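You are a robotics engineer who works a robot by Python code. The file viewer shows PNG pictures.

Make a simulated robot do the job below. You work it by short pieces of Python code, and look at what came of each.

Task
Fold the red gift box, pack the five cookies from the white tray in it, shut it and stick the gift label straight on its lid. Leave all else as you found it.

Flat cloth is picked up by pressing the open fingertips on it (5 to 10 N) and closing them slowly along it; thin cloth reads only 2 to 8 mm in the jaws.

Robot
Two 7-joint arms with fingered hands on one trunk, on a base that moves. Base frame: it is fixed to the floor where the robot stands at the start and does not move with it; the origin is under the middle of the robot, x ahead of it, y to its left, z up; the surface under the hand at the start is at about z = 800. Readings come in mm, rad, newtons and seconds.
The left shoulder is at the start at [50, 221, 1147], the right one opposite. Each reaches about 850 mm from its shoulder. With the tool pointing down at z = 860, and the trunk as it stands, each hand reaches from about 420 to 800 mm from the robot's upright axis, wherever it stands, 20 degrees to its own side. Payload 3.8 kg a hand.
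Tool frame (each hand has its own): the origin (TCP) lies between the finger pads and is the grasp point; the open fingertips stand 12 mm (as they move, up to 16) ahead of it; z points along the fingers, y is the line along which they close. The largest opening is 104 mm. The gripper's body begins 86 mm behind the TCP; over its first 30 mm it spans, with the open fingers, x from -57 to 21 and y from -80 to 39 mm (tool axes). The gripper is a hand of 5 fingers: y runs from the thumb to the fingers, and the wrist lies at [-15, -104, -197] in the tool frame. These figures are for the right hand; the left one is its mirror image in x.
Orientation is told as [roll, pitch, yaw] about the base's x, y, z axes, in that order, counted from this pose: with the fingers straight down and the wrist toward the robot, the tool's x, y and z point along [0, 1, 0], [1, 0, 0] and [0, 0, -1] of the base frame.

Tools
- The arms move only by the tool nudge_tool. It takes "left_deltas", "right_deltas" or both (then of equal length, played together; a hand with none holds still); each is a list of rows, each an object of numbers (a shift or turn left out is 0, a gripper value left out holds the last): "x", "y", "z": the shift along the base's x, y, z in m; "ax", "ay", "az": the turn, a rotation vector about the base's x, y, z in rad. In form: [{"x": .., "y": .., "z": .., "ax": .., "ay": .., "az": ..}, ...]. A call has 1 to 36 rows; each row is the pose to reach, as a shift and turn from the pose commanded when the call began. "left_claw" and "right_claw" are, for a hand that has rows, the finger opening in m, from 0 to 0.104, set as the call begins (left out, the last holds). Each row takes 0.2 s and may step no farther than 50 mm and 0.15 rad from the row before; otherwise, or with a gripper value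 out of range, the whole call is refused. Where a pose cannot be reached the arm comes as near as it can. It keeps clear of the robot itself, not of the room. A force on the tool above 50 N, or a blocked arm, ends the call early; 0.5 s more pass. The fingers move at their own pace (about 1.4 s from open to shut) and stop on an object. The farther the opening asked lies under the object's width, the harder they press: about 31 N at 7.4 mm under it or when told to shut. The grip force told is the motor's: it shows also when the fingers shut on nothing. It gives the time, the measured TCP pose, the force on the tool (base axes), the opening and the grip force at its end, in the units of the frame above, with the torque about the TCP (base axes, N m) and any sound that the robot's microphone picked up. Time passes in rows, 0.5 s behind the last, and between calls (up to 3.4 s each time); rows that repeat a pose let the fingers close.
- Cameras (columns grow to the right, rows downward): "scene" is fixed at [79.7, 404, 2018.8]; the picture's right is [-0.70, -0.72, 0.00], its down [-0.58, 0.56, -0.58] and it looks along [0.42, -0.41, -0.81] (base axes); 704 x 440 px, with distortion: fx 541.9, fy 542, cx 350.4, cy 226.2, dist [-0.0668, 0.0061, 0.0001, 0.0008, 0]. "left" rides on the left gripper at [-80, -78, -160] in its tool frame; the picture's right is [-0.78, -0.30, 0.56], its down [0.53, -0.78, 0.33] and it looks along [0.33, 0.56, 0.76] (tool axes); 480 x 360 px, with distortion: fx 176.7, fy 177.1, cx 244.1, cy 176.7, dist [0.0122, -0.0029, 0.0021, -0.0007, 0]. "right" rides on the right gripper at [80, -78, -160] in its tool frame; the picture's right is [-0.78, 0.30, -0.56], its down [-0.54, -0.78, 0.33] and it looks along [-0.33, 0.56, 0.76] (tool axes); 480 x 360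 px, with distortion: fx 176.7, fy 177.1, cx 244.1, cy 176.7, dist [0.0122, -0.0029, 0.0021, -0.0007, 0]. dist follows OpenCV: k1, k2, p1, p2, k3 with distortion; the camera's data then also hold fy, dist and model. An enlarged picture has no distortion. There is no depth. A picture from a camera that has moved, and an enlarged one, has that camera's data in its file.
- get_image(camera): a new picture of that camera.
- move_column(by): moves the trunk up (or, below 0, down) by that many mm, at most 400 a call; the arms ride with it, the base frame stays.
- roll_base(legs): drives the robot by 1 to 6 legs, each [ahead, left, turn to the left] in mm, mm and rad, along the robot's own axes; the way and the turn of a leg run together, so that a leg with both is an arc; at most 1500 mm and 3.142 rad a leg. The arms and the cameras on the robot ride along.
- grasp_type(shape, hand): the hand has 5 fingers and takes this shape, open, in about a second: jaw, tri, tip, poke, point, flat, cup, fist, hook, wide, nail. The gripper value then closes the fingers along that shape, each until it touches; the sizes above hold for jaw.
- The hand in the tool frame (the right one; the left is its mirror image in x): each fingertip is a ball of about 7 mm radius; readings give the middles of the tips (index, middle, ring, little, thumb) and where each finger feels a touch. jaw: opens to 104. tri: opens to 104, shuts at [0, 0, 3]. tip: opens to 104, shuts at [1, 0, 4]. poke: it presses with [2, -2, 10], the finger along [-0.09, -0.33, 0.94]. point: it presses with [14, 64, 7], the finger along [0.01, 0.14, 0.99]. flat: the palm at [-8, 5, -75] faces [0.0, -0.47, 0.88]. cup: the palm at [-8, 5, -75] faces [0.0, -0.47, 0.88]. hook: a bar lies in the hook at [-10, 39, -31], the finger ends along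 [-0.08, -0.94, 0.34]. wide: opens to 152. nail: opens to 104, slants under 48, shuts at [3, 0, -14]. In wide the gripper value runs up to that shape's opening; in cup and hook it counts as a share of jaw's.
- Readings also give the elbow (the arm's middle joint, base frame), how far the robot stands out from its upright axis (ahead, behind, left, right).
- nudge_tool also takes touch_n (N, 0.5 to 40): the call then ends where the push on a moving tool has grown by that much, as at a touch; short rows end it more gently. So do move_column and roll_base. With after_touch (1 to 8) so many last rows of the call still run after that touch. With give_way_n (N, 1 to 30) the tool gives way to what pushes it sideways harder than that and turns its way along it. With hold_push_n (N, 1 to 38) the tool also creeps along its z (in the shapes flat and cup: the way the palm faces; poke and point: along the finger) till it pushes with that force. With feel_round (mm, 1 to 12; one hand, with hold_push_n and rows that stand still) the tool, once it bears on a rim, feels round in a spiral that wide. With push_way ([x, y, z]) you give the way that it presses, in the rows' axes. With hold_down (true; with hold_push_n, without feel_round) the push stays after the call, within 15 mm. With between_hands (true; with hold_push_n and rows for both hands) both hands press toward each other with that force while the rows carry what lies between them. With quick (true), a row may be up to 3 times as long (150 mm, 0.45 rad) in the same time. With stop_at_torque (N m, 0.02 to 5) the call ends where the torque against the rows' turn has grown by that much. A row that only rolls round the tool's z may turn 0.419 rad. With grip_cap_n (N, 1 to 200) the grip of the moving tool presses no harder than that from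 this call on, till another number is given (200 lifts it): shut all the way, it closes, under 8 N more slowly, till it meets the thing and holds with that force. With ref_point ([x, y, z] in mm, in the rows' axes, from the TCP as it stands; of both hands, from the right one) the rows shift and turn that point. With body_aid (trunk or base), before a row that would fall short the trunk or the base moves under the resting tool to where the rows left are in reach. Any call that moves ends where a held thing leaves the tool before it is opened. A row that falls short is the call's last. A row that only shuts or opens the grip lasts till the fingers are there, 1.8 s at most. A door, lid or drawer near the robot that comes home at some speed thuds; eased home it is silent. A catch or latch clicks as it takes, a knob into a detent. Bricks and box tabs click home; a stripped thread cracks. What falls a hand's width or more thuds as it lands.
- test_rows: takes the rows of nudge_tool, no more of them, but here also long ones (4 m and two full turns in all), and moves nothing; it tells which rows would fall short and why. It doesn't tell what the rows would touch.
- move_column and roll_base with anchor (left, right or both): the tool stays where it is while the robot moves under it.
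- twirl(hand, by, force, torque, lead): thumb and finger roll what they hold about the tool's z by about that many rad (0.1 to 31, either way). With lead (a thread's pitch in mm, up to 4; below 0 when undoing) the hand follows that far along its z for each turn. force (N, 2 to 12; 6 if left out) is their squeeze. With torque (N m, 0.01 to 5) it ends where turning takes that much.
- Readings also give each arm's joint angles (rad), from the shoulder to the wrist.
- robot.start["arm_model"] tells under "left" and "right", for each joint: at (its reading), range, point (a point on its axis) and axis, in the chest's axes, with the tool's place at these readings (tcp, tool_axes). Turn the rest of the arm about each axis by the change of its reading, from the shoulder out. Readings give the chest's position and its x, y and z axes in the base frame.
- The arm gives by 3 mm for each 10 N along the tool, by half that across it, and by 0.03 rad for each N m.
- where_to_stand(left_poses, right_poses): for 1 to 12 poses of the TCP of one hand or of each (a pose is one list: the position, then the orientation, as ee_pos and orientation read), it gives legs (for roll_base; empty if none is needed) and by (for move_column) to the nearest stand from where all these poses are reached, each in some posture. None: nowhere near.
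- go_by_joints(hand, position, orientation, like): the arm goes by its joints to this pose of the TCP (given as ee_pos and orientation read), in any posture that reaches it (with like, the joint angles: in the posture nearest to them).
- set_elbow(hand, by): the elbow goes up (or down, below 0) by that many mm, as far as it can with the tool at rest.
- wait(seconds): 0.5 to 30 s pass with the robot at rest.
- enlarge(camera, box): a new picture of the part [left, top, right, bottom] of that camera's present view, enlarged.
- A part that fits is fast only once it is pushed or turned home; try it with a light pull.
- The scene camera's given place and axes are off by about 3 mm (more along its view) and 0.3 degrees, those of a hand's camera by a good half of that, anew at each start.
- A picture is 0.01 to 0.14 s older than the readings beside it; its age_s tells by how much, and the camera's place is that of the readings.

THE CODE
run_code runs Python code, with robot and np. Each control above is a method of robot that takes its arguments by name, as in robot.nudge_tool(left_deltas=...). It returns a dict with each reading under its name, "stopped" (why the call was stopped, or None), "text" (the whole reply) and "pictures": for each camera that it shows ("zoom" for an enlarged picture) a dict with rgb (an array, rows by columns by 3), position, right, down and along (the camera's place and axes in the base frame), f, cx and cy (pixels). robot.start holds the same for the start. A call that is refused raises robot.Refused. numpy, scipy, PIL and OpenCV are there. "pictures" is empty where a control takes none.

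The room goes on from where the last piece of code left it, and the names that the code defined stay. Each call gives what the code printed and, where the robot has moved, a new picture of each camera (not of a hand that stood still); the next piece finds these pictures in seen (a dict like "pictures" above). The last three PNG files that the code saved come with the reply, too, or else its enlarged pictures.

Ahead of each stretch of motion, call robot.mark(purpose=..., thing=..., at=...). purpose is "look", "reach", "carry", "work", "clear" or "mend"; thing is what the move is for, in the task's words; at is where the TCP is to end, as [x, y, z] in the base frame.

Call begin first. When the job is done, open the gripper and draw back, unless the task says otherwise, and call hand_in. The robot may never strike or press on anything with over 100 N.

Request:
begin()

```text
The code runs in /workdir/runs/start0.
clock: 0.0
left_ee_pos: [523.8, 208.8, 1071.3]
left_orientation: [-0.001, -0.002, 0.001]
left_ft_force: [-0.4, 0.0, 0.3]
left_moment: [-0.03, -0.03, 0.01]
left_grip_width: 103.7
left_grasp_force: 0.0
left_shape: jaw
left_fingertips: [[-5.9, 58.0, 3.0], [10.9, 59.1, 3.1], [27.7, 60.0, 0.2], [42.7, 57.0, -19.5], [-0.4, -59.0, 1.7]]
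left_joint angles: [1.382, 0.937, -0.812, 1.991, 1.058, -1.681, 0.812]
left_elbow: [236.4, 445.9, 1105.6]
right_ee_pos: [560.3, -236.4, 1005.1]
right_orientation: [0.0, -0.001, 0.001]
right_ft_force: [-1.0, 0.2, -0.5]
right_moment: [-0.02, 0.01, 0.0]
right_grip_width: 103.7
right_grasp_force: 0.0
right_shape: jaw
right_fingertips: [[5.8, 57.4, 3.4], [-11.4, 59.4, 3.7], [-27.3, 59.6, 0.5], [-43.0, 56.5, -19.1], [-1.1, -60.1, 2.5]]
right_joint angles: [1.122, 0.894, -0.677, 1.897, -2.248, 1.566, -2.47]
right_elbow: [224.1, -437.8, 1056.3]
trunk travel left (down, up): [-225.0, 231.0]
robot x, y, heading: [4.7, -4.0, -0.002]
stands out: [637.0, 317.0, 522.0, 517.0]
chest position: [11.2, 0.9, 1152.4]
chest axes: [[0.99, 0.0, -0.1411], [0.0, 1.0, 0.0], [0.1411, 0.0, 0.99]]
at 0 s; pictures: scene, right, left
```

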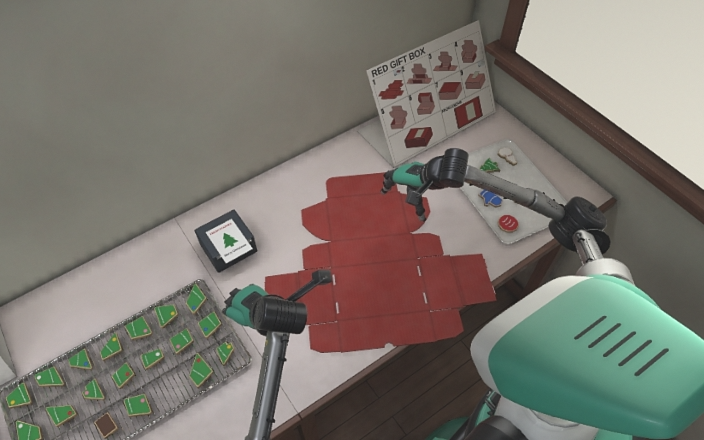

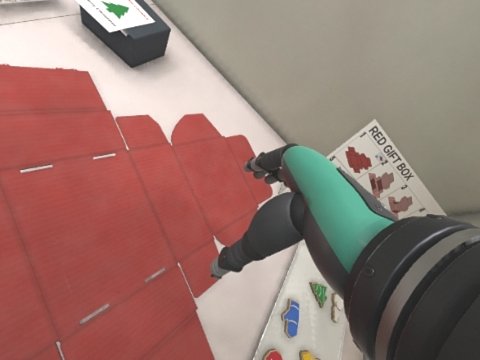

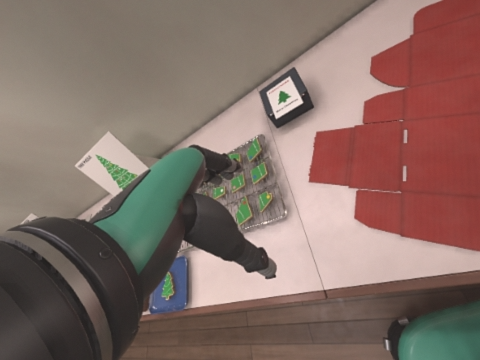

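```python
import numpy as np, cv2, PIL.Image as Image, os
print(robot.start.keys())
for k,p in robot.start['pictures'].items(): print(k,{a:(b if a!='rgb' else b.shape) for a,b in p.items()})
print(robot.start['arm_model'])
z=robot.enlarge(camera='scene',box=[360,15,510,170]); print(z['text']); 
z2=robot.enlarge(camera='scene',box=[255,160,505,360])
z3=robot.enlarge(camera='scene',box=[450,125,580,255])
print({a:(b if a!='rgb' else b.shape) for a,b in z['pictures']['zoom'].items()})
```

```text
dict_keys(['stopped', 'text', 'clock', 'left_ee_pos', 'left_orientation', 'left_ft_force', 'left_moment', 'left_grip_width', 'left_grasp_force', 'left_shape', 'left_fingertips', 'left_joint angles', 'left_elbow', 'right_ee_pos', 'right_orientation', 'right_ft_force', 'right_moment', 'right_grip_width', 'right_grasp_force', 'right_shape', 'right_fingertips', 'right_joint angles', 'right_elbow', 'trunk travel left (down, up)', 'robot x, y, heading', 'stands out', 'chest position', 'chest axes', 'pictures', 'arm_model'])
scene {'position': array([  79.7,  404. , 2018.8]), 'right': array([-0.6952, -0.7188,  0.    ]), 'down': array([-0.5838,  0.5646, -0.5834]), 'along': array([ 0.4193, -0.4056, -0.8122]), 'f': 541.9, 'cx': 350.4, 'cy': 226.2, 'fy': 542.0, 'dist': array([-0.0668,  0.0061,  0.0001,  0.0008,  0.    ]), 'model': 'radial', 'age_s': 0.063, 'rgb': (440, 704, 3)}
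right {'position': array([ 484.1, -155.9, 1165.8]), 'right': array([ 0.297 , -0.7762,  0.5563]), 'down': array([-0.7774, -0.5348, -0.3313]), 'along': array([ 0.5546, -0.334 , -0.7622]), 'f': 176.7, 'cx': 244.1, 'cy': 176.7, 'fy': 177.1, 'dist': array([ 0.0122, -0.0029,  0.0021, -0.0007,  0.    ]), 'model': 'radial', 'age_s': 0.033, 'rgb': (360, 480, 3)}
left {'position': array([ 445.5,  130. , 1231.3]), 'right': array([-0.2954, -0.7766, -0.5563]), 'down': array([-0.777 ,  0.5342, -0.3332]), 'along': array([ 0.556 ,  0.3338, -0.7613]), 'f': 176.7, 'cx': 244.1, 'cy': 176.7, 'fy': 177.1, 'dist': array([ 0.0122, -0.0029,  0.0021, -0.0007,  0.    ]), 'model': 'radial', 'age_s': 0.023, 'rgb': (360, 480, 3)}
{'left': {'at': [1.3816, 0.93689, -0.81175, 1.99072, 1.05749, -1.68093, 0.81158], 'range': [[-1.15192, 2.96706], [-0.40143, 2.56563], [-2.56563, 2.56563], [0.03491, 2.51327], [-2.86234, 2.86234], [-2.00713, 2.00713], [-3.00197, 3.00197]], 'point': [[39.7, 152.1, 0.2], [39.7, 221.1, 0.2], [90.6, 291.7, -9.5], [230.3, 443.7, -15.5], [297.1, 384.6, 47.3], [387.4, 223.9, 172.7], [426.4, 223.9, 133.9]], 'axis': [[0.0, -1.0, 0.0], [0.1879, 0.0, 0.9822], [-0.5817, -0.8058, 0.1113], [0.4084, -0.4076, -0.8167], [-0.4052, 0.7208, -0.5624], [-0.5119, -0.6885, -0.5137], [-0.7084, 0.0001, 0.7058]], 'slides': [False, False, False, False, False, False, False], 'tcp': [518.6, 208.8, -7.8], 'tool_axes': [[-0.0002, 1.0, -0.0003], [0.99, 0.0002, 0.1409], [0.1409, -0.0003, -0.99]]}, 'right': {'at': [1.1219, 0.89378, -0.67789, 1.89735, -2.24746, 1.56608, -2.47034], 'range': [[-1.15192, 2.96706], [-0.40143, 2.56563], [-2.56563, 2.56563], [0.03491, 2.51327], [-2.86234, 2.86234], [-2.00713, 2.00713], [-3.00197, 3.00197]], 'point': [[39.7, -152.1, 0.2], [39.7, -221.1, 0.2], [89.1, -289.4, -23.6], [227.5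, -437.1, -64.6], [309.1, -389.9, -9.7], [433.1, -251.2, 113.2], [472.0, -251.2, 74.3]], 'axis': [[0.0, -1.0, 0.0], [-0.4337, 0.0, -0.9011], [0.5644, -0.7795, -0.2717], [-0.2751, -0.4879, 0.8284], [0.5561, 0.6221, 0.5511], [-0.4393, 0.7829, -0.4406], [0.7082, 0.0, -0.706]], 'slides': [False, False, False, False, False, False, False], 'tcp': [564.3, -236.2, -67.4], 'tool_axes': [[-0.0002, 1.0, -0.0001], [0.9901, 0.0002, 0.1407], [0.1407, -0.0001, -0.9901]]}}
2.79 times; it has an f, cx and cy of its own
{'position': array([  79.7,  404. , 2018.8]), 'right': array([-0.6952, -0.7188,  0.    ]), 'down': array([-0.5838,  0.5646, -0.5834]), 'along': array([ 0.4193, -0.4056, -0.8122]), 'f': 1512.2, 'cx': 112.4, 'cy': 598.5, 'age_s': 0.063, 'rgb': (442, 704, 3)}
at 0 s; pictures: 002_zoom.png, 003_zoom.png, 004_zoom.png
```

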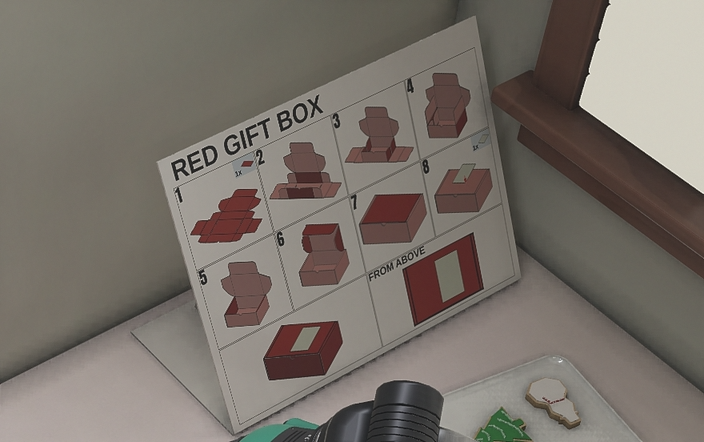

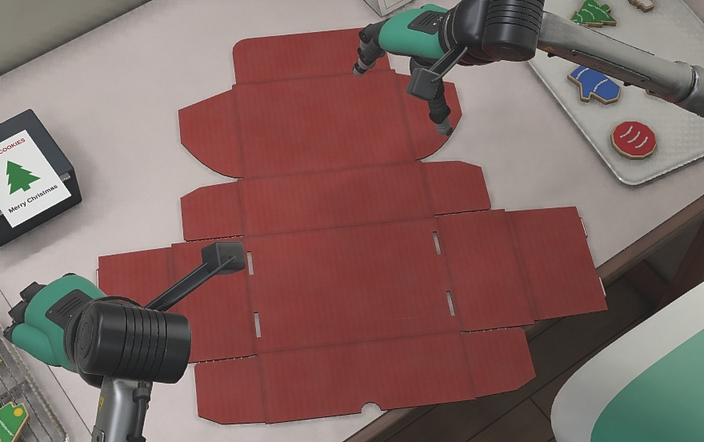

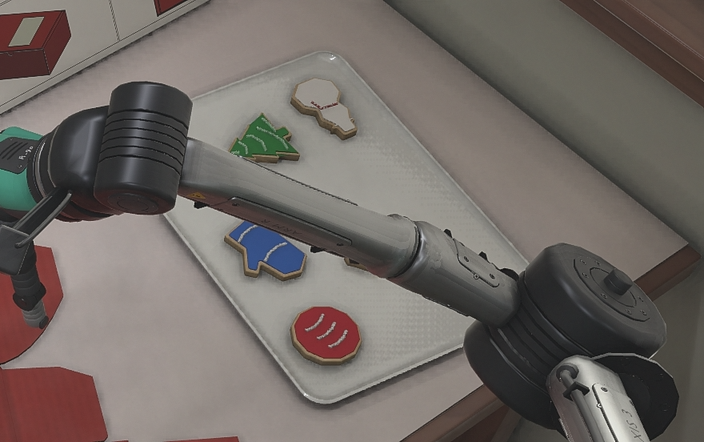

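```python
a=robot.enlarge(camera='scene',box=[370,55,445,125])
b=robot.enlarge(camera='scene',box=[420,30,495,100])
c=robot.enlarge(camera='scene',box=[385,85,495,160])
```

```text
at 0 s; pictures: 005_zoom.png, 006_zoom.png, 007_zoom.png
```

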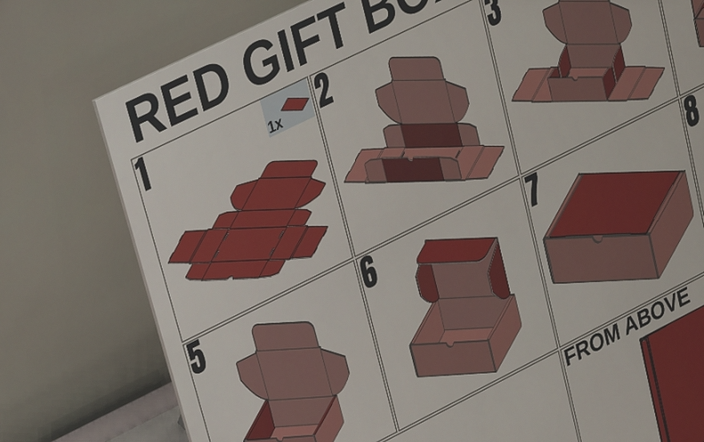

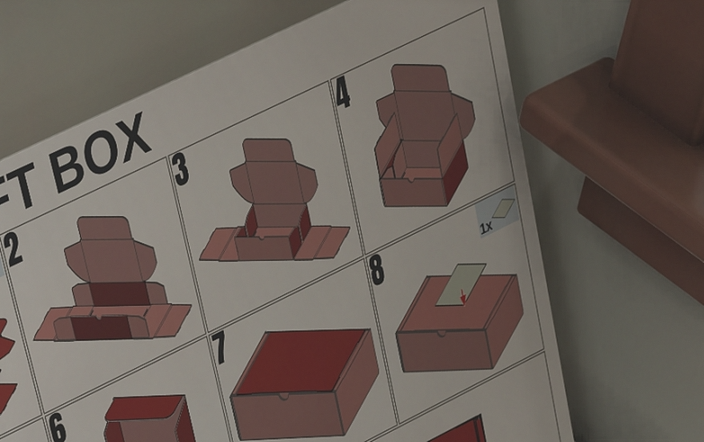

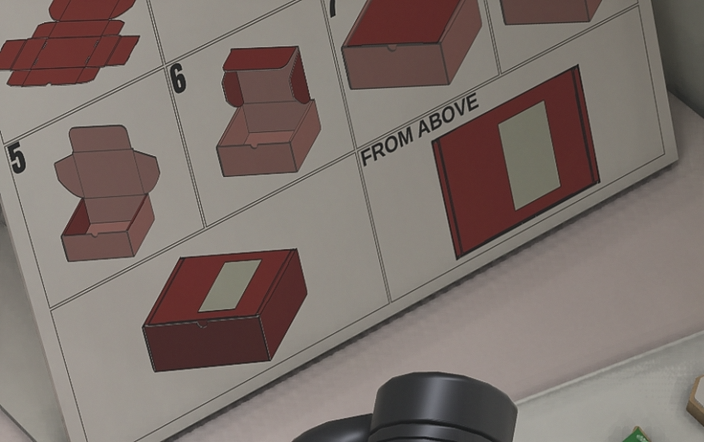

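```python
def camK(p):
    K=np.array([[p['f'],0,p['cx']],[0,p.get('fy',p['f']),p['cy']],[0,0,1.]])
    d=np.array(p.get('dist',np.zeros(5)),float)
    R=np.array([p['right'],p['down'],p['along']],float)
    U,_,Vt=np.linalg.svd(R); R=U@Vt
    return K,d,R,np.array(p['position'],float)
def proj(p,P):
    K,d,R,C=camK(p); P=np.asarray(P,float); sh=P.shape[:-1]
    q=(P.reshape(-1,3)-C)@R.T
    x=q[:,0]/q[:,2]; y=q[:,1]/q[:,2]; r2=x*x+y*y
    k=1+d[0]*r2+d[1]*r2**2+d[4]*r2**3
    xd=x*k+2*d[2]*x*y+d[3]*(r2+2*x*x); yd=y*k+d[2]*(r2+2*y*y)+2*d[3]*x*y
    uv=np.stack([K[0,0]*xd+K[0,2],K[1,1]*yd+K[1,2]],-1)
    uv[(q[:,2]<=1)|(r2>6)]=-1e4
    return uv.reshape(sh+(2,))
def ray(p,uv):
    K,d,R,C=camK(p)
    n=cv2.undistortPoints(np.array(uv,float).reshape(-1,1,2),K,d).reshape(-1,2)
    v=np.c_[n,np.ones(len(n))]@R
    return C,v/np.linalg.norm(v,axis=1,keepdims=True)
def bp(p,uv,z):
    C,v=ray(p,uv); t=(z-C[2])/v[:,2]
    return C+v*t[:,None]
def tri(obs):
    A=np.zeros((3,3));b=np.zeros(3)
    rs=[]
    for p,uv in obs:
        C,v=ray(p,[uv]); v=v[0]; M=np.eye(3)-np.outer(v,v); A+=M; b+=M@C; rs.append((C,M))
    X=np.linalg.solve(A,b)
    return X,[round(float(np.linalg.norm(M@(X-C))),1) for C,M in rs]
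def ortho(p,xr,yr,z,s=1.0,grid=50):
    # up = +x, left = +y
    xs=np.arange(xr[1],xr[0],-1/s); ys=np.arange(yr[1],yr[0],-1/s)
    X,Y=np.meshgrid(xs,ys,indexing='ij')
    uv=proj(p,np.stack([X,Y,np.full_like(X,z)],-1)).astype(np.float32)
    im=cv2.remap(np.ascontiguousarray(p['rgb']),uv[...,0],uv[...,1],cv2.INTER_CUBIC)
    if grid:
        for x in range(int(np.ceil(xr[0]/grid))*grid,int(xr[1]),grid):
            r=int(round((xr[1]-x)*s)); cv2.line(im,(0,r),(8,r),(255,255,0),1); cv2.putText(im,str(x),(10,r+4),0,0.35,(255,255,0),1)
            for y in range(int(np.ceil(yr[0]/grid))*grid,int(yr[1]),grid):
                c=int(round((yr[1]-y)*s)); cv2.circle(im,(c,r),1,(0,255,255),-1)
        for y in range(int(np.ceil(yr[0]/grid))*grid,int(yr[1]),grid):
            c=int(round((yr[1]-y)*s)); cv2.putText(im,str(y),(c-12,10),0,0.35,(255,255,0),1)
    return im
def save(im,n): Image.fromarray(im).save(n)
S0=robot.start['pictures']
ZB=z2['pictures']['zoom']
save(ortho(S0['scene'],(250,1000),(-750,700),800,0.8,100),'o1.png')
save(ortho(ZB,(250,850),(-400,250),800,1.5),'o2.png')
save(ortho(S0['right'],(250,850),(-400,250),800,1.5),'o3.png')
```

```text
at 0 s; pictures: o1.png, o2.png, o3.png
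```

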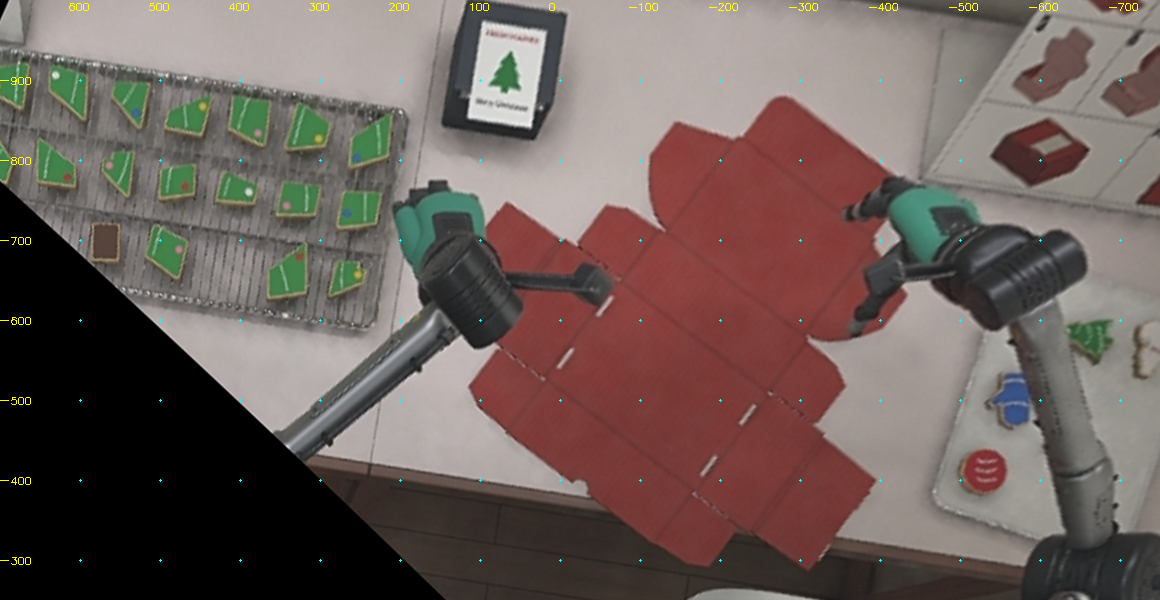

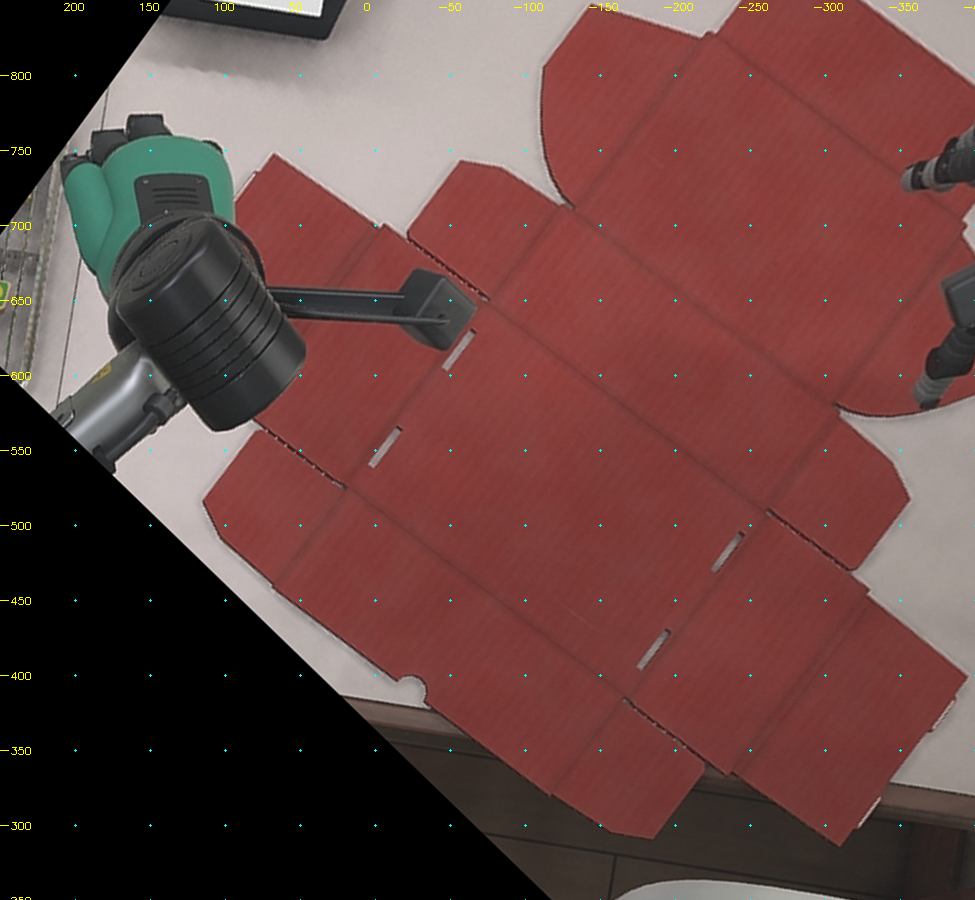

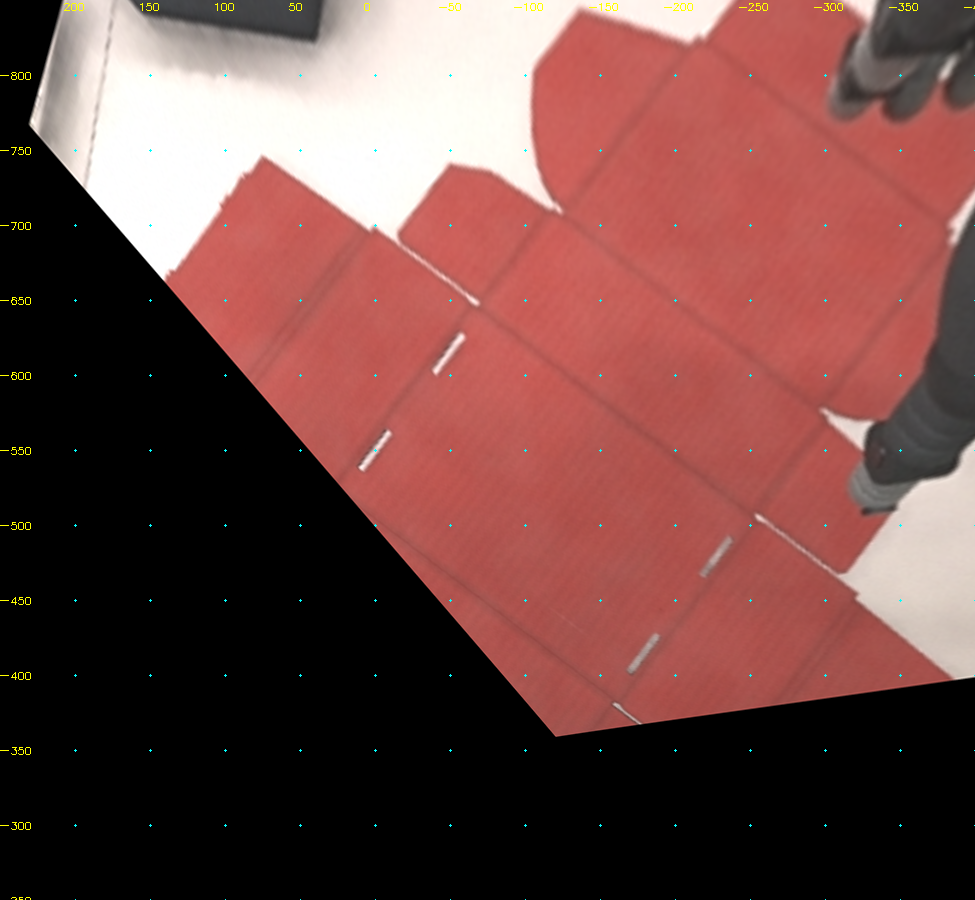

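```python
def zoom(cam,box): return robot.enlarge(camera=cam,box=box)['pictures']['zoom']
def orthoF(p,O,th,ur,vr,z,s=1.5,grid=50):
    # frame: v = heading th (up in image), u = right
    ev=np.array([np.cos(th),np.sin(th),0]); eu=np.array([np.sin(th),-np.cos(th),0])
    vs=np.arange(vr[1],vr[0],-1/s); us=np.arange(ur[0],ur[1],1/s)
    V,U=np.meshgrid(vs,us,indexing='ij')
    P=np.array([O[0],O[1],z])+U[...,None]*eu+V[...,None]*ev
    uv=proj(p,P).astype(np.float32)
    im=cv2.remap(np.ascontiguousarray(p['rgb']),uv[...,0],uv[...,1],cv2.INTER_CUBIC)
    if grid:
        for v in range(int(np.ceil(vr[0]/grid))*grid,int(vr[1]),grid):
            r=int(round((vr[1]-v)*s)); cv2.putText(im,str(v),(2,r+4),0,0.35,(255,255,0),1)
            for u in range(int(np.ceil(ur[0]/grid))*grid,int(ur[1]),grid):
                c=int(round((u-ur[0])*s)); cv2.circle(im,(c,r),1,(0,255,255),-1)
        for u in range(int(np.ceil(ur[0]/grid))*grid,int(ur[1]),grid):
            c=int(round((u-ur[0])*s)); cv2.putText(im,str(u),(c-12,10),0,0.35,(255,255,0),1)
    return im
O=np.array([517,-119.]); th=np.radians(-37.2)
save(orthoF(ZB,O,th,(-320,320),(-200,420),800,1.6),'o1.png')
save(orthoF(S0['left'],O,th,(-320,320),(-200,420),800,1.6),'o2.png')
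save(orthoF(S0['right'],O,th,(-320,320),(-200,420),800,1.6),'o3.png')
```

```text
at 0 s; pictures: o1.png, o2.png, o3.png
```

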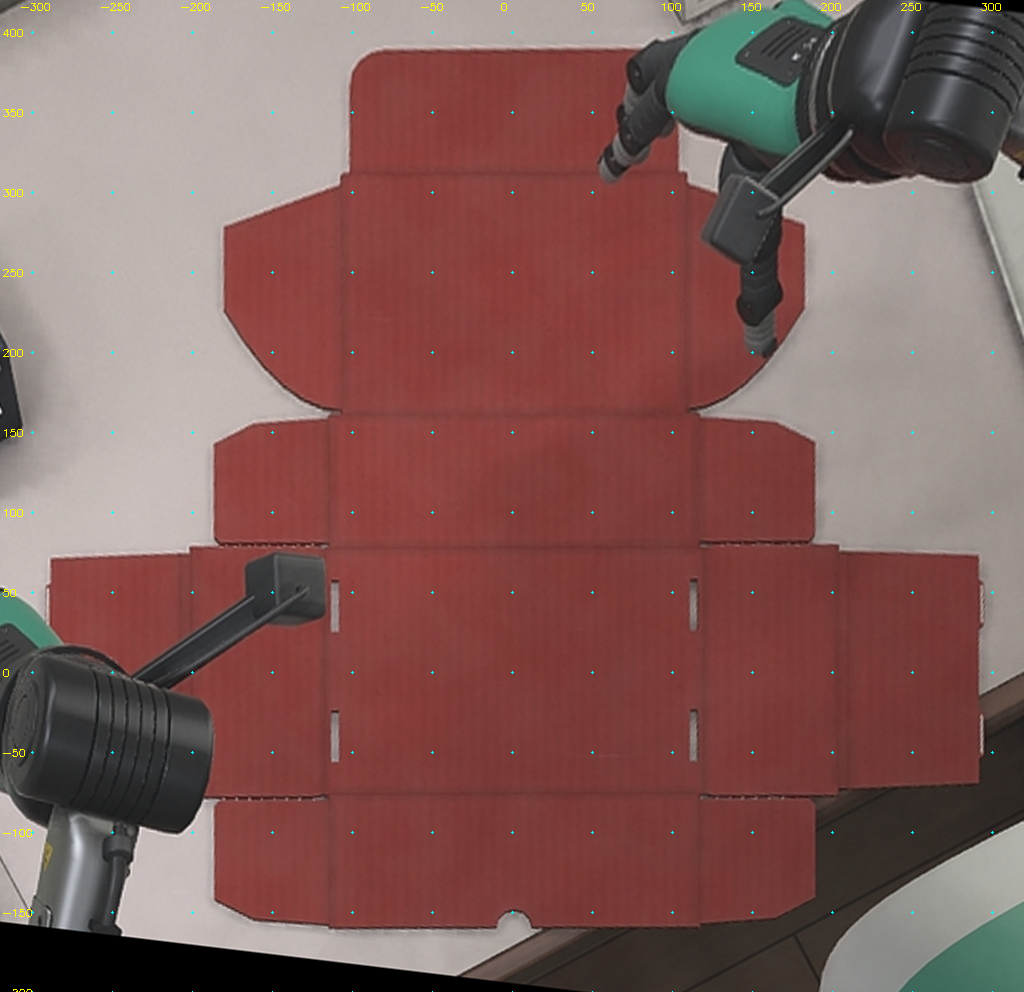

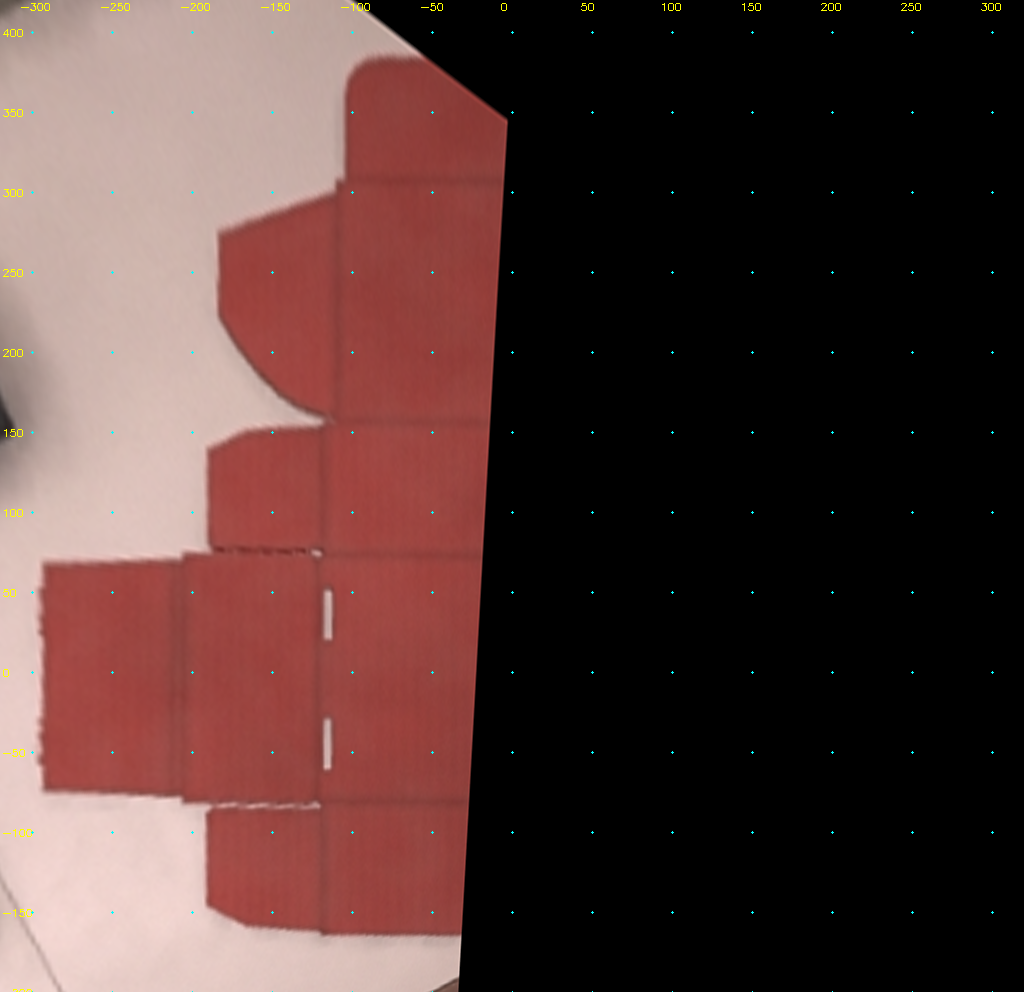

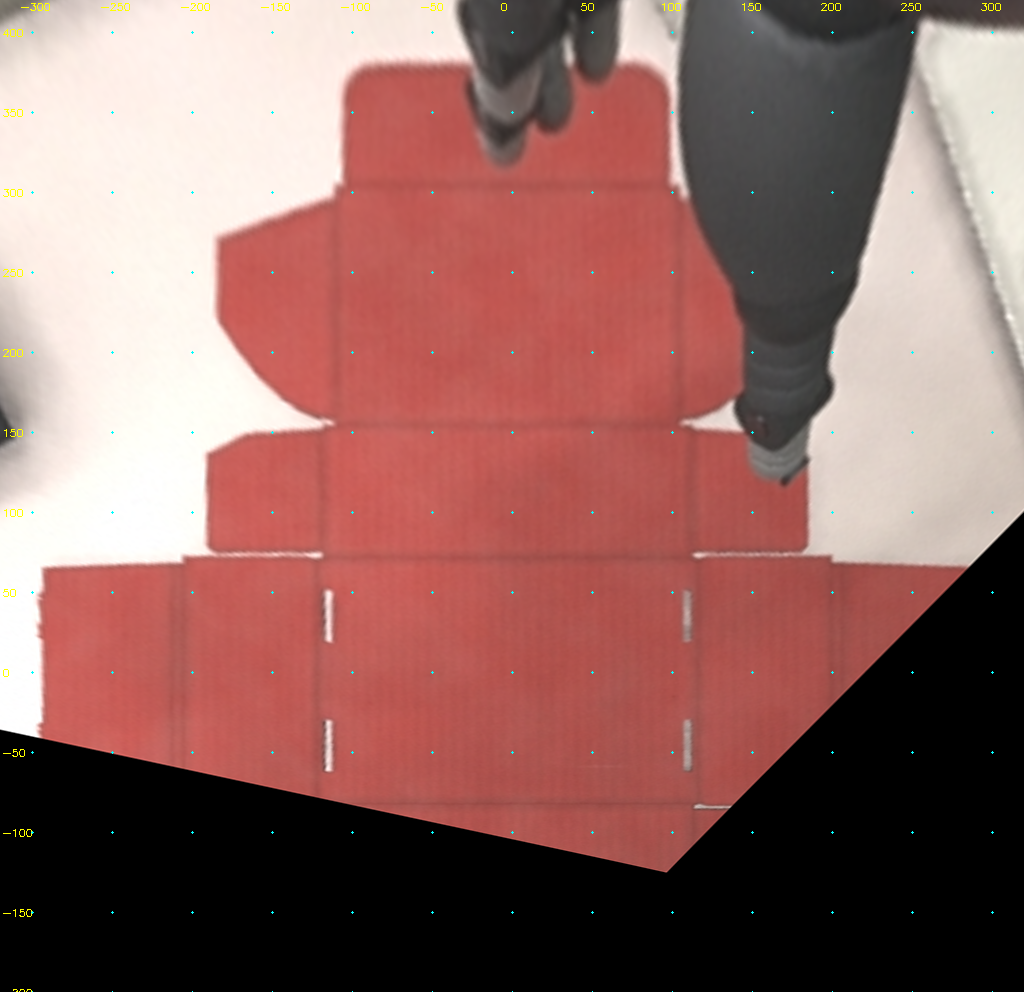

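```python
a=zoom('right',[190,125,330,295]); b=zoom('scene',[180,195,280,280]); c=zoom('scene',[420,260,510,350])
```

```text
at 0 s; pictures: 008_zoom.png, 009_zoom.png, 010_zoom.png
```

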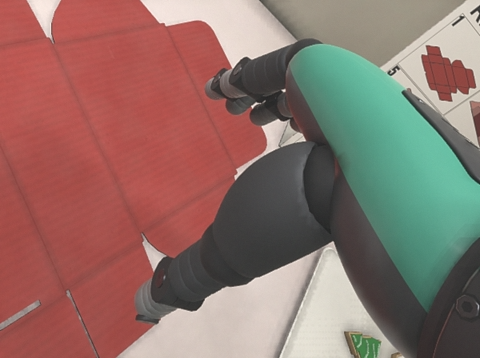

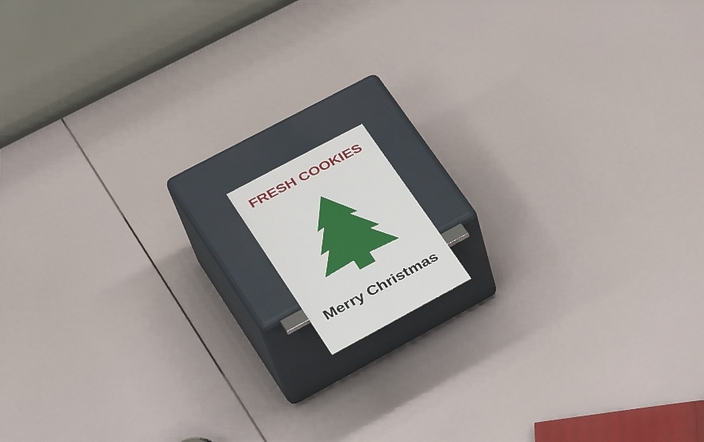

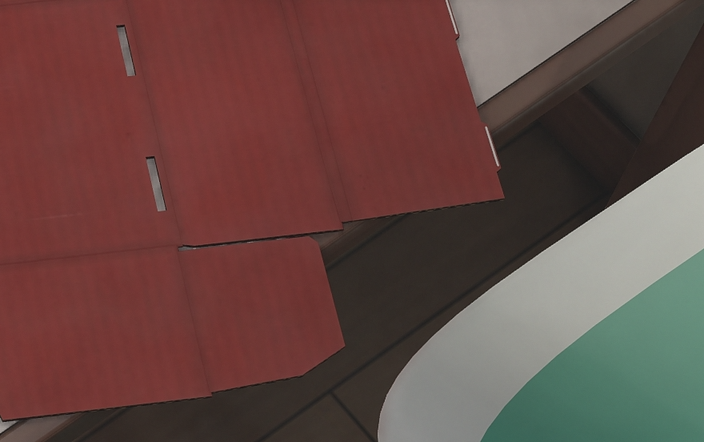

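```python
a=zoom('right',[60,0,190,80]); b=zoom('left',[245,55,330,135]); c=zoom('scene',[370,140,480,230])
```

```text
at 0 s; pictures: 011_zoom.png, 012_zoom.png, 013_zoom.png
```

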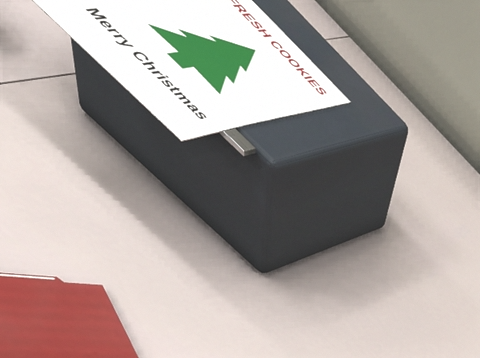

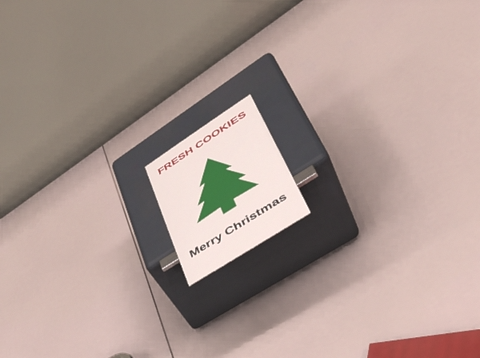

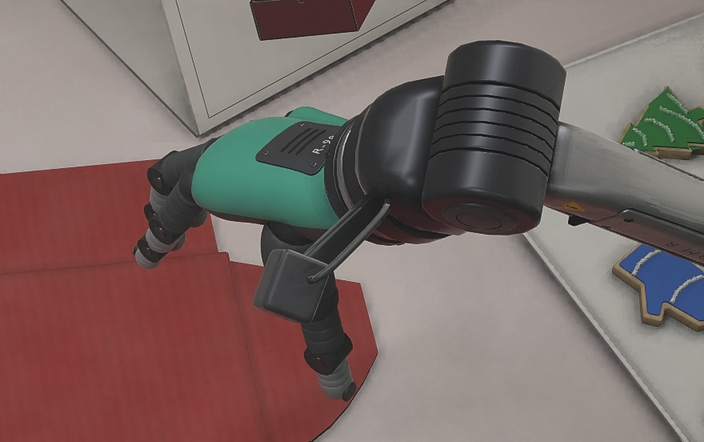

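```python
Zs=zoom('scene',[180,195,280,280]); Zr=a; Zl=b
for nm,s_,r_,l_ in [('TL',(226.5,193),None,(145,166)),('TR',(363,124),(350,102),(249.5,94)),('BR',(471,279),(181,141),(310.5,213)),('BL',(332,354),None,(189,286.5)),
  ('holder foot R',(494,295),(264,273),(357,236)),('holder foot L',(293,403),(80,108),(196,329)),('blank corner',(535,422),(103,285),(370,343))]:
    obs=[(Zs,s_),(Zl,l_)]+([(Zr,r_)] if r_ else [])
    X,e=tri(obs); print(nm,X.round(1),e, tri([(Zl,l_),(Zr,r_)]) if r_ else '')
from scipy.spatial.transform import Rotation as Rot
R0=np.array([[0,1,0],[1,0,0],[0,0,-1.]]).T
def ori2R(o): return Rot.from_euler('xyz',o).as_matrix()@R0
def R2ori(R): return Rot.from_matrix(R@R0.T).as_euler('xyz')
AM=robot.start['arm_model']
def fk(h,q,cp,ca):
    m=AM[h]; R=np.eye(3); t=np.zeros(3); pts=[]
    for i in range(7):
        p=np.array(m['point'][i]); ax=np.array(m['axis'][i]); ax=ax/np.linalg.norm(ax)
        pts.append(R@p+t)
        Ri=Rot.from_rotvec(ax*(q[i]-m['at'][i])).as_matrix()
        t=R@(p-Ri@p)+t; R=R@Ri
    C=np.array(ca).T
    return np.array(cp)+C@(R@np.array(m['tcp'])+t), C@R@np.array(m['tool_axes']).T, np.array(cp)+np.array(pts)@C.T
s=robot.start
for h in ('left','right'):
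    print(fk(h,s[h+'_joint angles'],s['chest position'],s['chest axes']))
print([x for x in dir(robot) if not x.startswith('_')])
```

```text
TL [912.8 118.5 879.6] [1.7, 1.7] 
TR [901.6  44.  877.3] [2.5, 2.0, 1.2] (array([904.11463632,  45.57523488, 874.80688336]), [0.5, 0.5])
BR [789.8  62.3 876.2] [2.2, 2.1, 0.8] (array([791.83526105,  63.92532791, 873.54468438]), [0.2, 0.2])
BL [798.1 137.4 881.7] [1.9, 1.9] 
holder foot R [820.8  37.3 802.2] [1.9, 2.2, 0.4] (array([823.90615204,  38.71411103, 798.70013026]), [0.2, 0.2])
holder foot L [836.8 150.9 804.8] [2.0, 1.5, 1.3] (array([838.18382768, 152.45369991, 802.25595754]), [0.5, 0.5])
blank corner [743.6  71.1 806.1] [2.2, 2.4, 0.7] (array([745.92451741,  73.03891857, 802.25325805]), [0.2, 0.2])
(array([ 523.39553343,  209.59442193, 1071.57241825]), array([[-1.65078955e-04,  9.99980976e-01, -3.01299396e-04],
       [ 9.99999941e-01,  1.24662935e-04, -5.00406450e-04],
       [-4.69189973e-04, -3.01301806e-04, -9.99980884e-01]]), array([[  50.53122   ,  153.        , 1146.99633   ],
       [  50.53122   ,  222.        , 1146.99633   ],
       [  99.55291327,  292.60569933, 1130.23346832],
       [ 237.0058859 ,  444.61790208, 1104.63580105],
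       [ 311.97144727,  385.49037651, 1157.39058963],
       [ 418.99758648,  224.74182647, 1268.78748802],
       [ 452.12837258,  224.73051285, 1224.86916885]]))
(array([ 560.58882496, -235.67124937, 1006.44517778]), array([[ 1.07537403e-03,  1.00005110e+00,  6.11520967e-04],
       [ 9.99999420e-01, -1.08765029e-03,  2.00193797e-04],
       [ 2.29971528e-04,  6.11322894e-04, -1.00005165e+00]]), array([[  50.53122   , -151.2       , 1146.99633   ],
       [  50.53122   , -220.2       , 1146.99633   ],
       [  96.06960654, -288.51206189, 1116.4769062 ],
       [ 227.27538072, -436.25627889, 1056.4124996 ],
       [ 315.81648201, -389.14348603, 1099.32353888],
       [ 455.96272573, -250.5958866 , 1203.64024021],
       [ 489.02984596, -250.62525407, 1159.67420137]]))
['Refused', 'start']
at 0 s; pictures: 014_zoom.png
```

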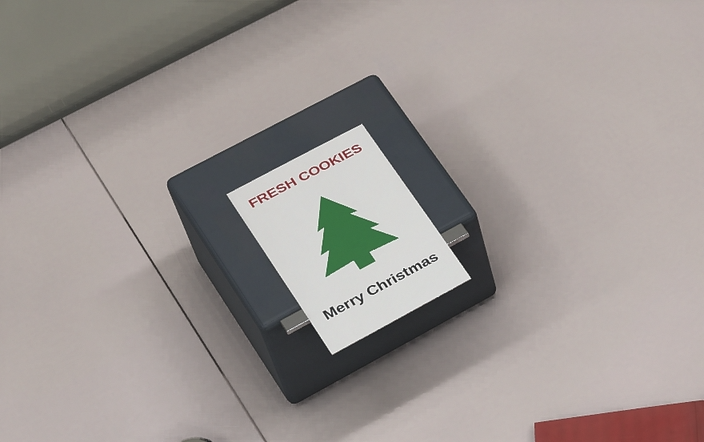

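```python
from scipy.optimize import least_squares
def frame(O,th):
    ev=np.array([np.cos(th),np.sin(th),0]); eu=np.array([np.sin(th),-np.cos(th),0]); return eu,ev
eu,ev=frame(O,th)
def px2w(c,r,z=800): return np.array([O[0],O[1],z])+(c/1.6-320)*eu+(420-r/1.6)*ev
# same features in the three rectified pictures (scene, left, right)
F=[((335,580),(327,590),(327.5,590)),((335,762),(327,769),(328,771)),((693,579),None,(687,591)),((693,761),None,(687,771)),
   ((224,227),(219,233),(218,239)),((51,559),(44,562),(44,568)),((342,173),(337,179),(336,185)),((686,172),None,(680,185))]
P3=[];UV=[]
for s_,l_,r_ in F:
    pts=[]
    for nm,q in (('left',l_),('right',r_)):
        if q: pts.append(bp(S0[nm],[proj(S0[nm],px2w(*q))],802)[0])
    if l_: print(tri([(S0['left'],proj(S0['left'],px2w(*l_))),(S0['right'],proj(S0['right'],px2w(*r_)))]))
    P3.append(np.mean(pts,0)); UV.append((ZB,proj(ZB,px2w(*s_))))
for P,q in [((904.1,45.6,874.8),(363,124)),((791.8,63.9,873.5),(471,279)),((823.9,38.7,800),(494,295)),((838.2,152.4,801),(293,403))]:
    P3.append(np.array(P)); UV.append((Zs,np.array(q,float)))
SC=np.zeros(6)
def fix(p,x=None):
    x=SC if x is None else x
    if np.linalg.norm(np.array(p['position'])-[79.7,404,2018.8])>1: return p
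    q=dict(p); Rr=Rot.from_rotvec(x[:3]).as_matrix()
    for k in ('right','down','along'): q[k]=Rr@np.array(p[k])
    q['position']=np.array(p['position'])+x[3:]; return q
def res(x):
    r=[(proj(fix(p,x),P)-uv)/p['f']*1400 for P,(p,uv) in zip(P3,UV)]
    return np.r_[np.concatenate(r),x[:3]/0.005,x[3:]/3]
sol=least_squares(res,np.zeros(6)); SC=sol.x; print(SC,np.round(res(SC),1))
sc=fix(S0['scene'])
zc=fix(zoom('scene',[420,260,510,350]))
E=np.r_[bp(zc,[(478,106),(630,2)],800),bp(fix(ZB),[(345,440),(590,268),(702,197)],800)]; print(E)
pf=np.polyfit(E[:,1],E[:,0],1); print(pf,np.degrees(np.arctan(pf[0])))
save(orthoF(sc,(pf[1],0),-np.arctan(pf[0]),(-400,900),(-200,700),800,0.9,100),'o1.png')
```

```text
(array([627.77726268, -58.0288519 , 799.64812325]), [0.1, 0.1])
(array([537.82653039,   9.87805198, 800.55119991]), [0.7, 0.7])
(array([ 841.80527348, -136.45481002,  803.32007164]), [1.0, 1.0])
(array([744.71522897,  72.98233331, 803.38897404]), [1.2, 1.2])
(array([ 824.47000201, -215.07354607,  803.07291144]), [1.0, 1.0])
[ 5.09241175e-03 -2.42683378e-04 -2.90764786e-03  2.20673834e-01
  5.46333985e-01  5.81118904e-01] [-0.7  1.  -0.3 -0.2  0.6  0.5  0.7 -0.7  0.2  0.6  0.1 -0.4 -0.   0.2
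  0.1  0.8 -0.9 -0.1 -0.3 -0.2 -1.2 -2.3  1.8  0.9  1.  -0.  -0.6  0.1
  0.2  0.2]
[[ 326.09619626 -335.65223568  800.        ]
 [ 307.91699943 -446.99251921  800.        ]
 [ 384.92578644   26.51919715  800.        ]
 [ 330.95265513 -330.55356332  800.        ]
 [ 296.28552648 -508.07380098  800.        ]]
[1.64217193e-01 3.81612602e+02] 9.325716777074607
at 0 s; pictures: o1.png
```

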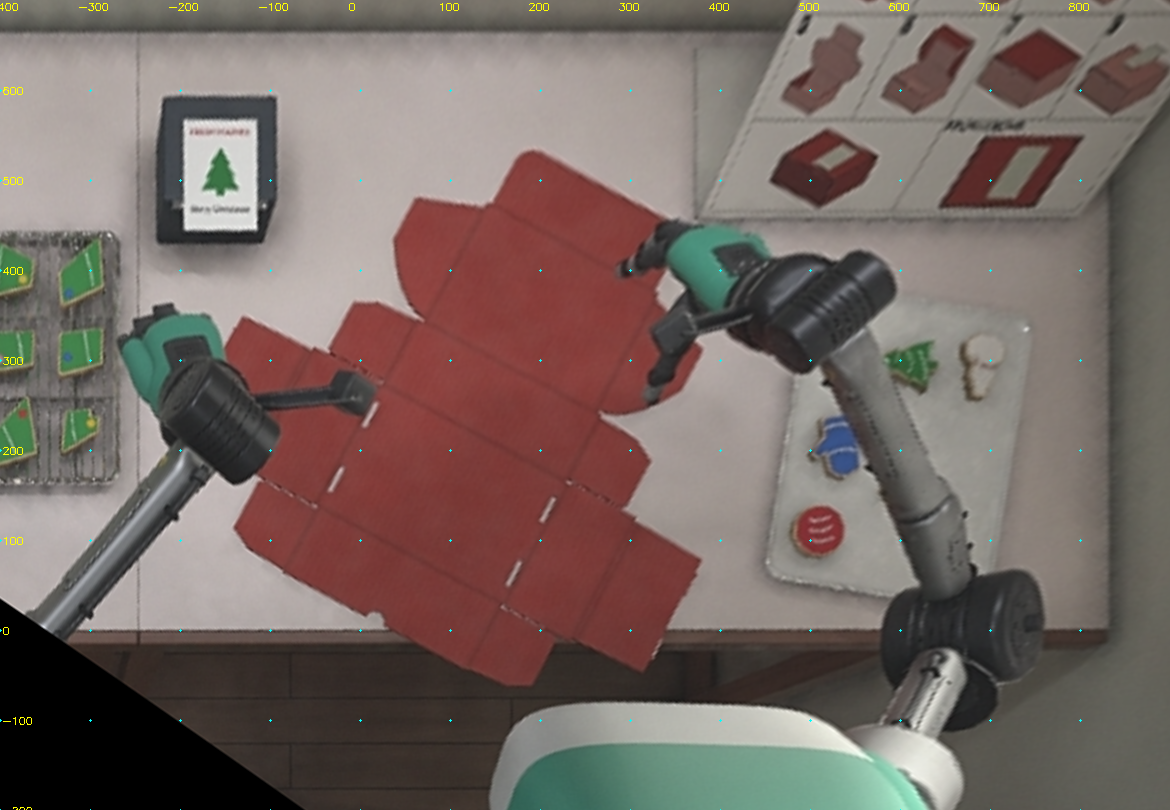

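```python
Hr=zoom('right',[235,130,315,190]); Hs=fix(zoom('scene',[375,158,440,225])); Hl=zoom('left',[170,130,290,290])
Ht=None
```

```text
at 0 s; pictures: 016_zoom.png, 017_zoom.png, 018_zoom.png
```

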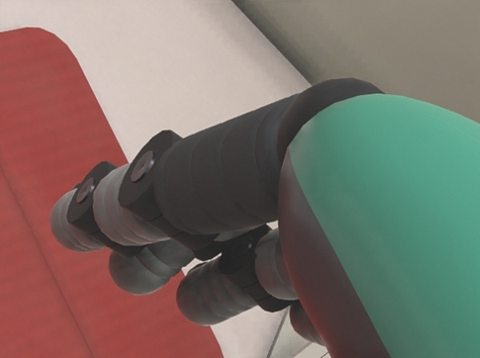

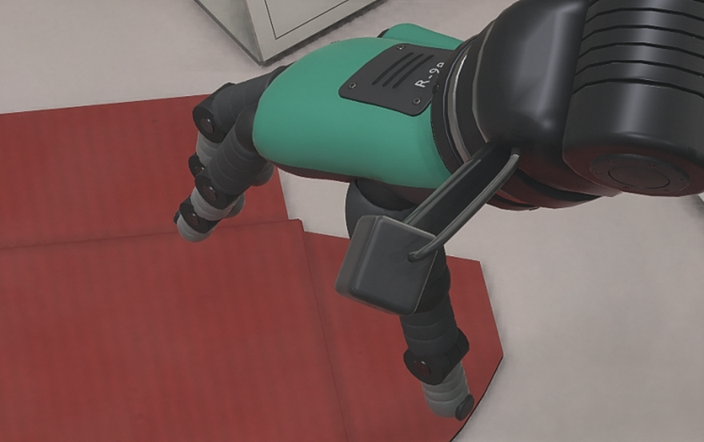

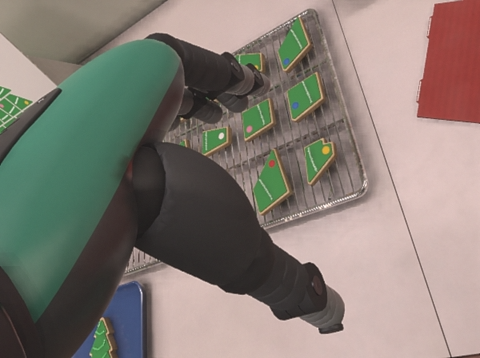

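```python
Ht=zoom('right',[200,225,280,290])
Rr=ori2R(s['right_orientation']); pr=np.array(s['right_ee_pos'])
def tool(X): return (Rr.T@(X-pr)).round(1)
for nm,a_,b_ in [('idx PIP screw',(143,165),(209,191)),('idx DIP screw',(86,190),(191,219)),('idx tip',(76,226),(193,227))]:
    X,e=tri([(Hr,a_),(Hs,b_)]); print(nm,tool(X),e)
for nm,P in [('idx',s['right_fingertips'][0]),('thumb',s['right_fingertips'][4])]:
    W=pr+Rr@np.array(P); print(nm,proj(Hr,W),proj(Hs,W),proj(Ht,W))
print(robot.where_to_stand(left_poses=[[520,-60,815,0,0,-0.65],[430,-70,815,0,0,-0.16]],right_poses=[[300,-90,790,0,-0.8,0.5],[480,-170,830,0,0,1.4]])['text'])
```

```text
idx PIP screw [ 17.8  46.1 -34.8] [0.4, 0.4]
idx DIP screw [15.4 55.6 -9.3] [0.8, 0.8]
idx tip [ 5.9 62.6 10.1] [0.5, 0.5]
idx [ 84.94876764 233.60901992] [204.58591793 221.7541137 ] [ 290.57770481 -310.72009726]
thumb [-94.25074768 840.28967924] [458.48949918 393.71146714] [123.13286469 256.16506323]
legs: []
by: 0.0
at 0 s; pictures: scene, 019_zoom.png
```

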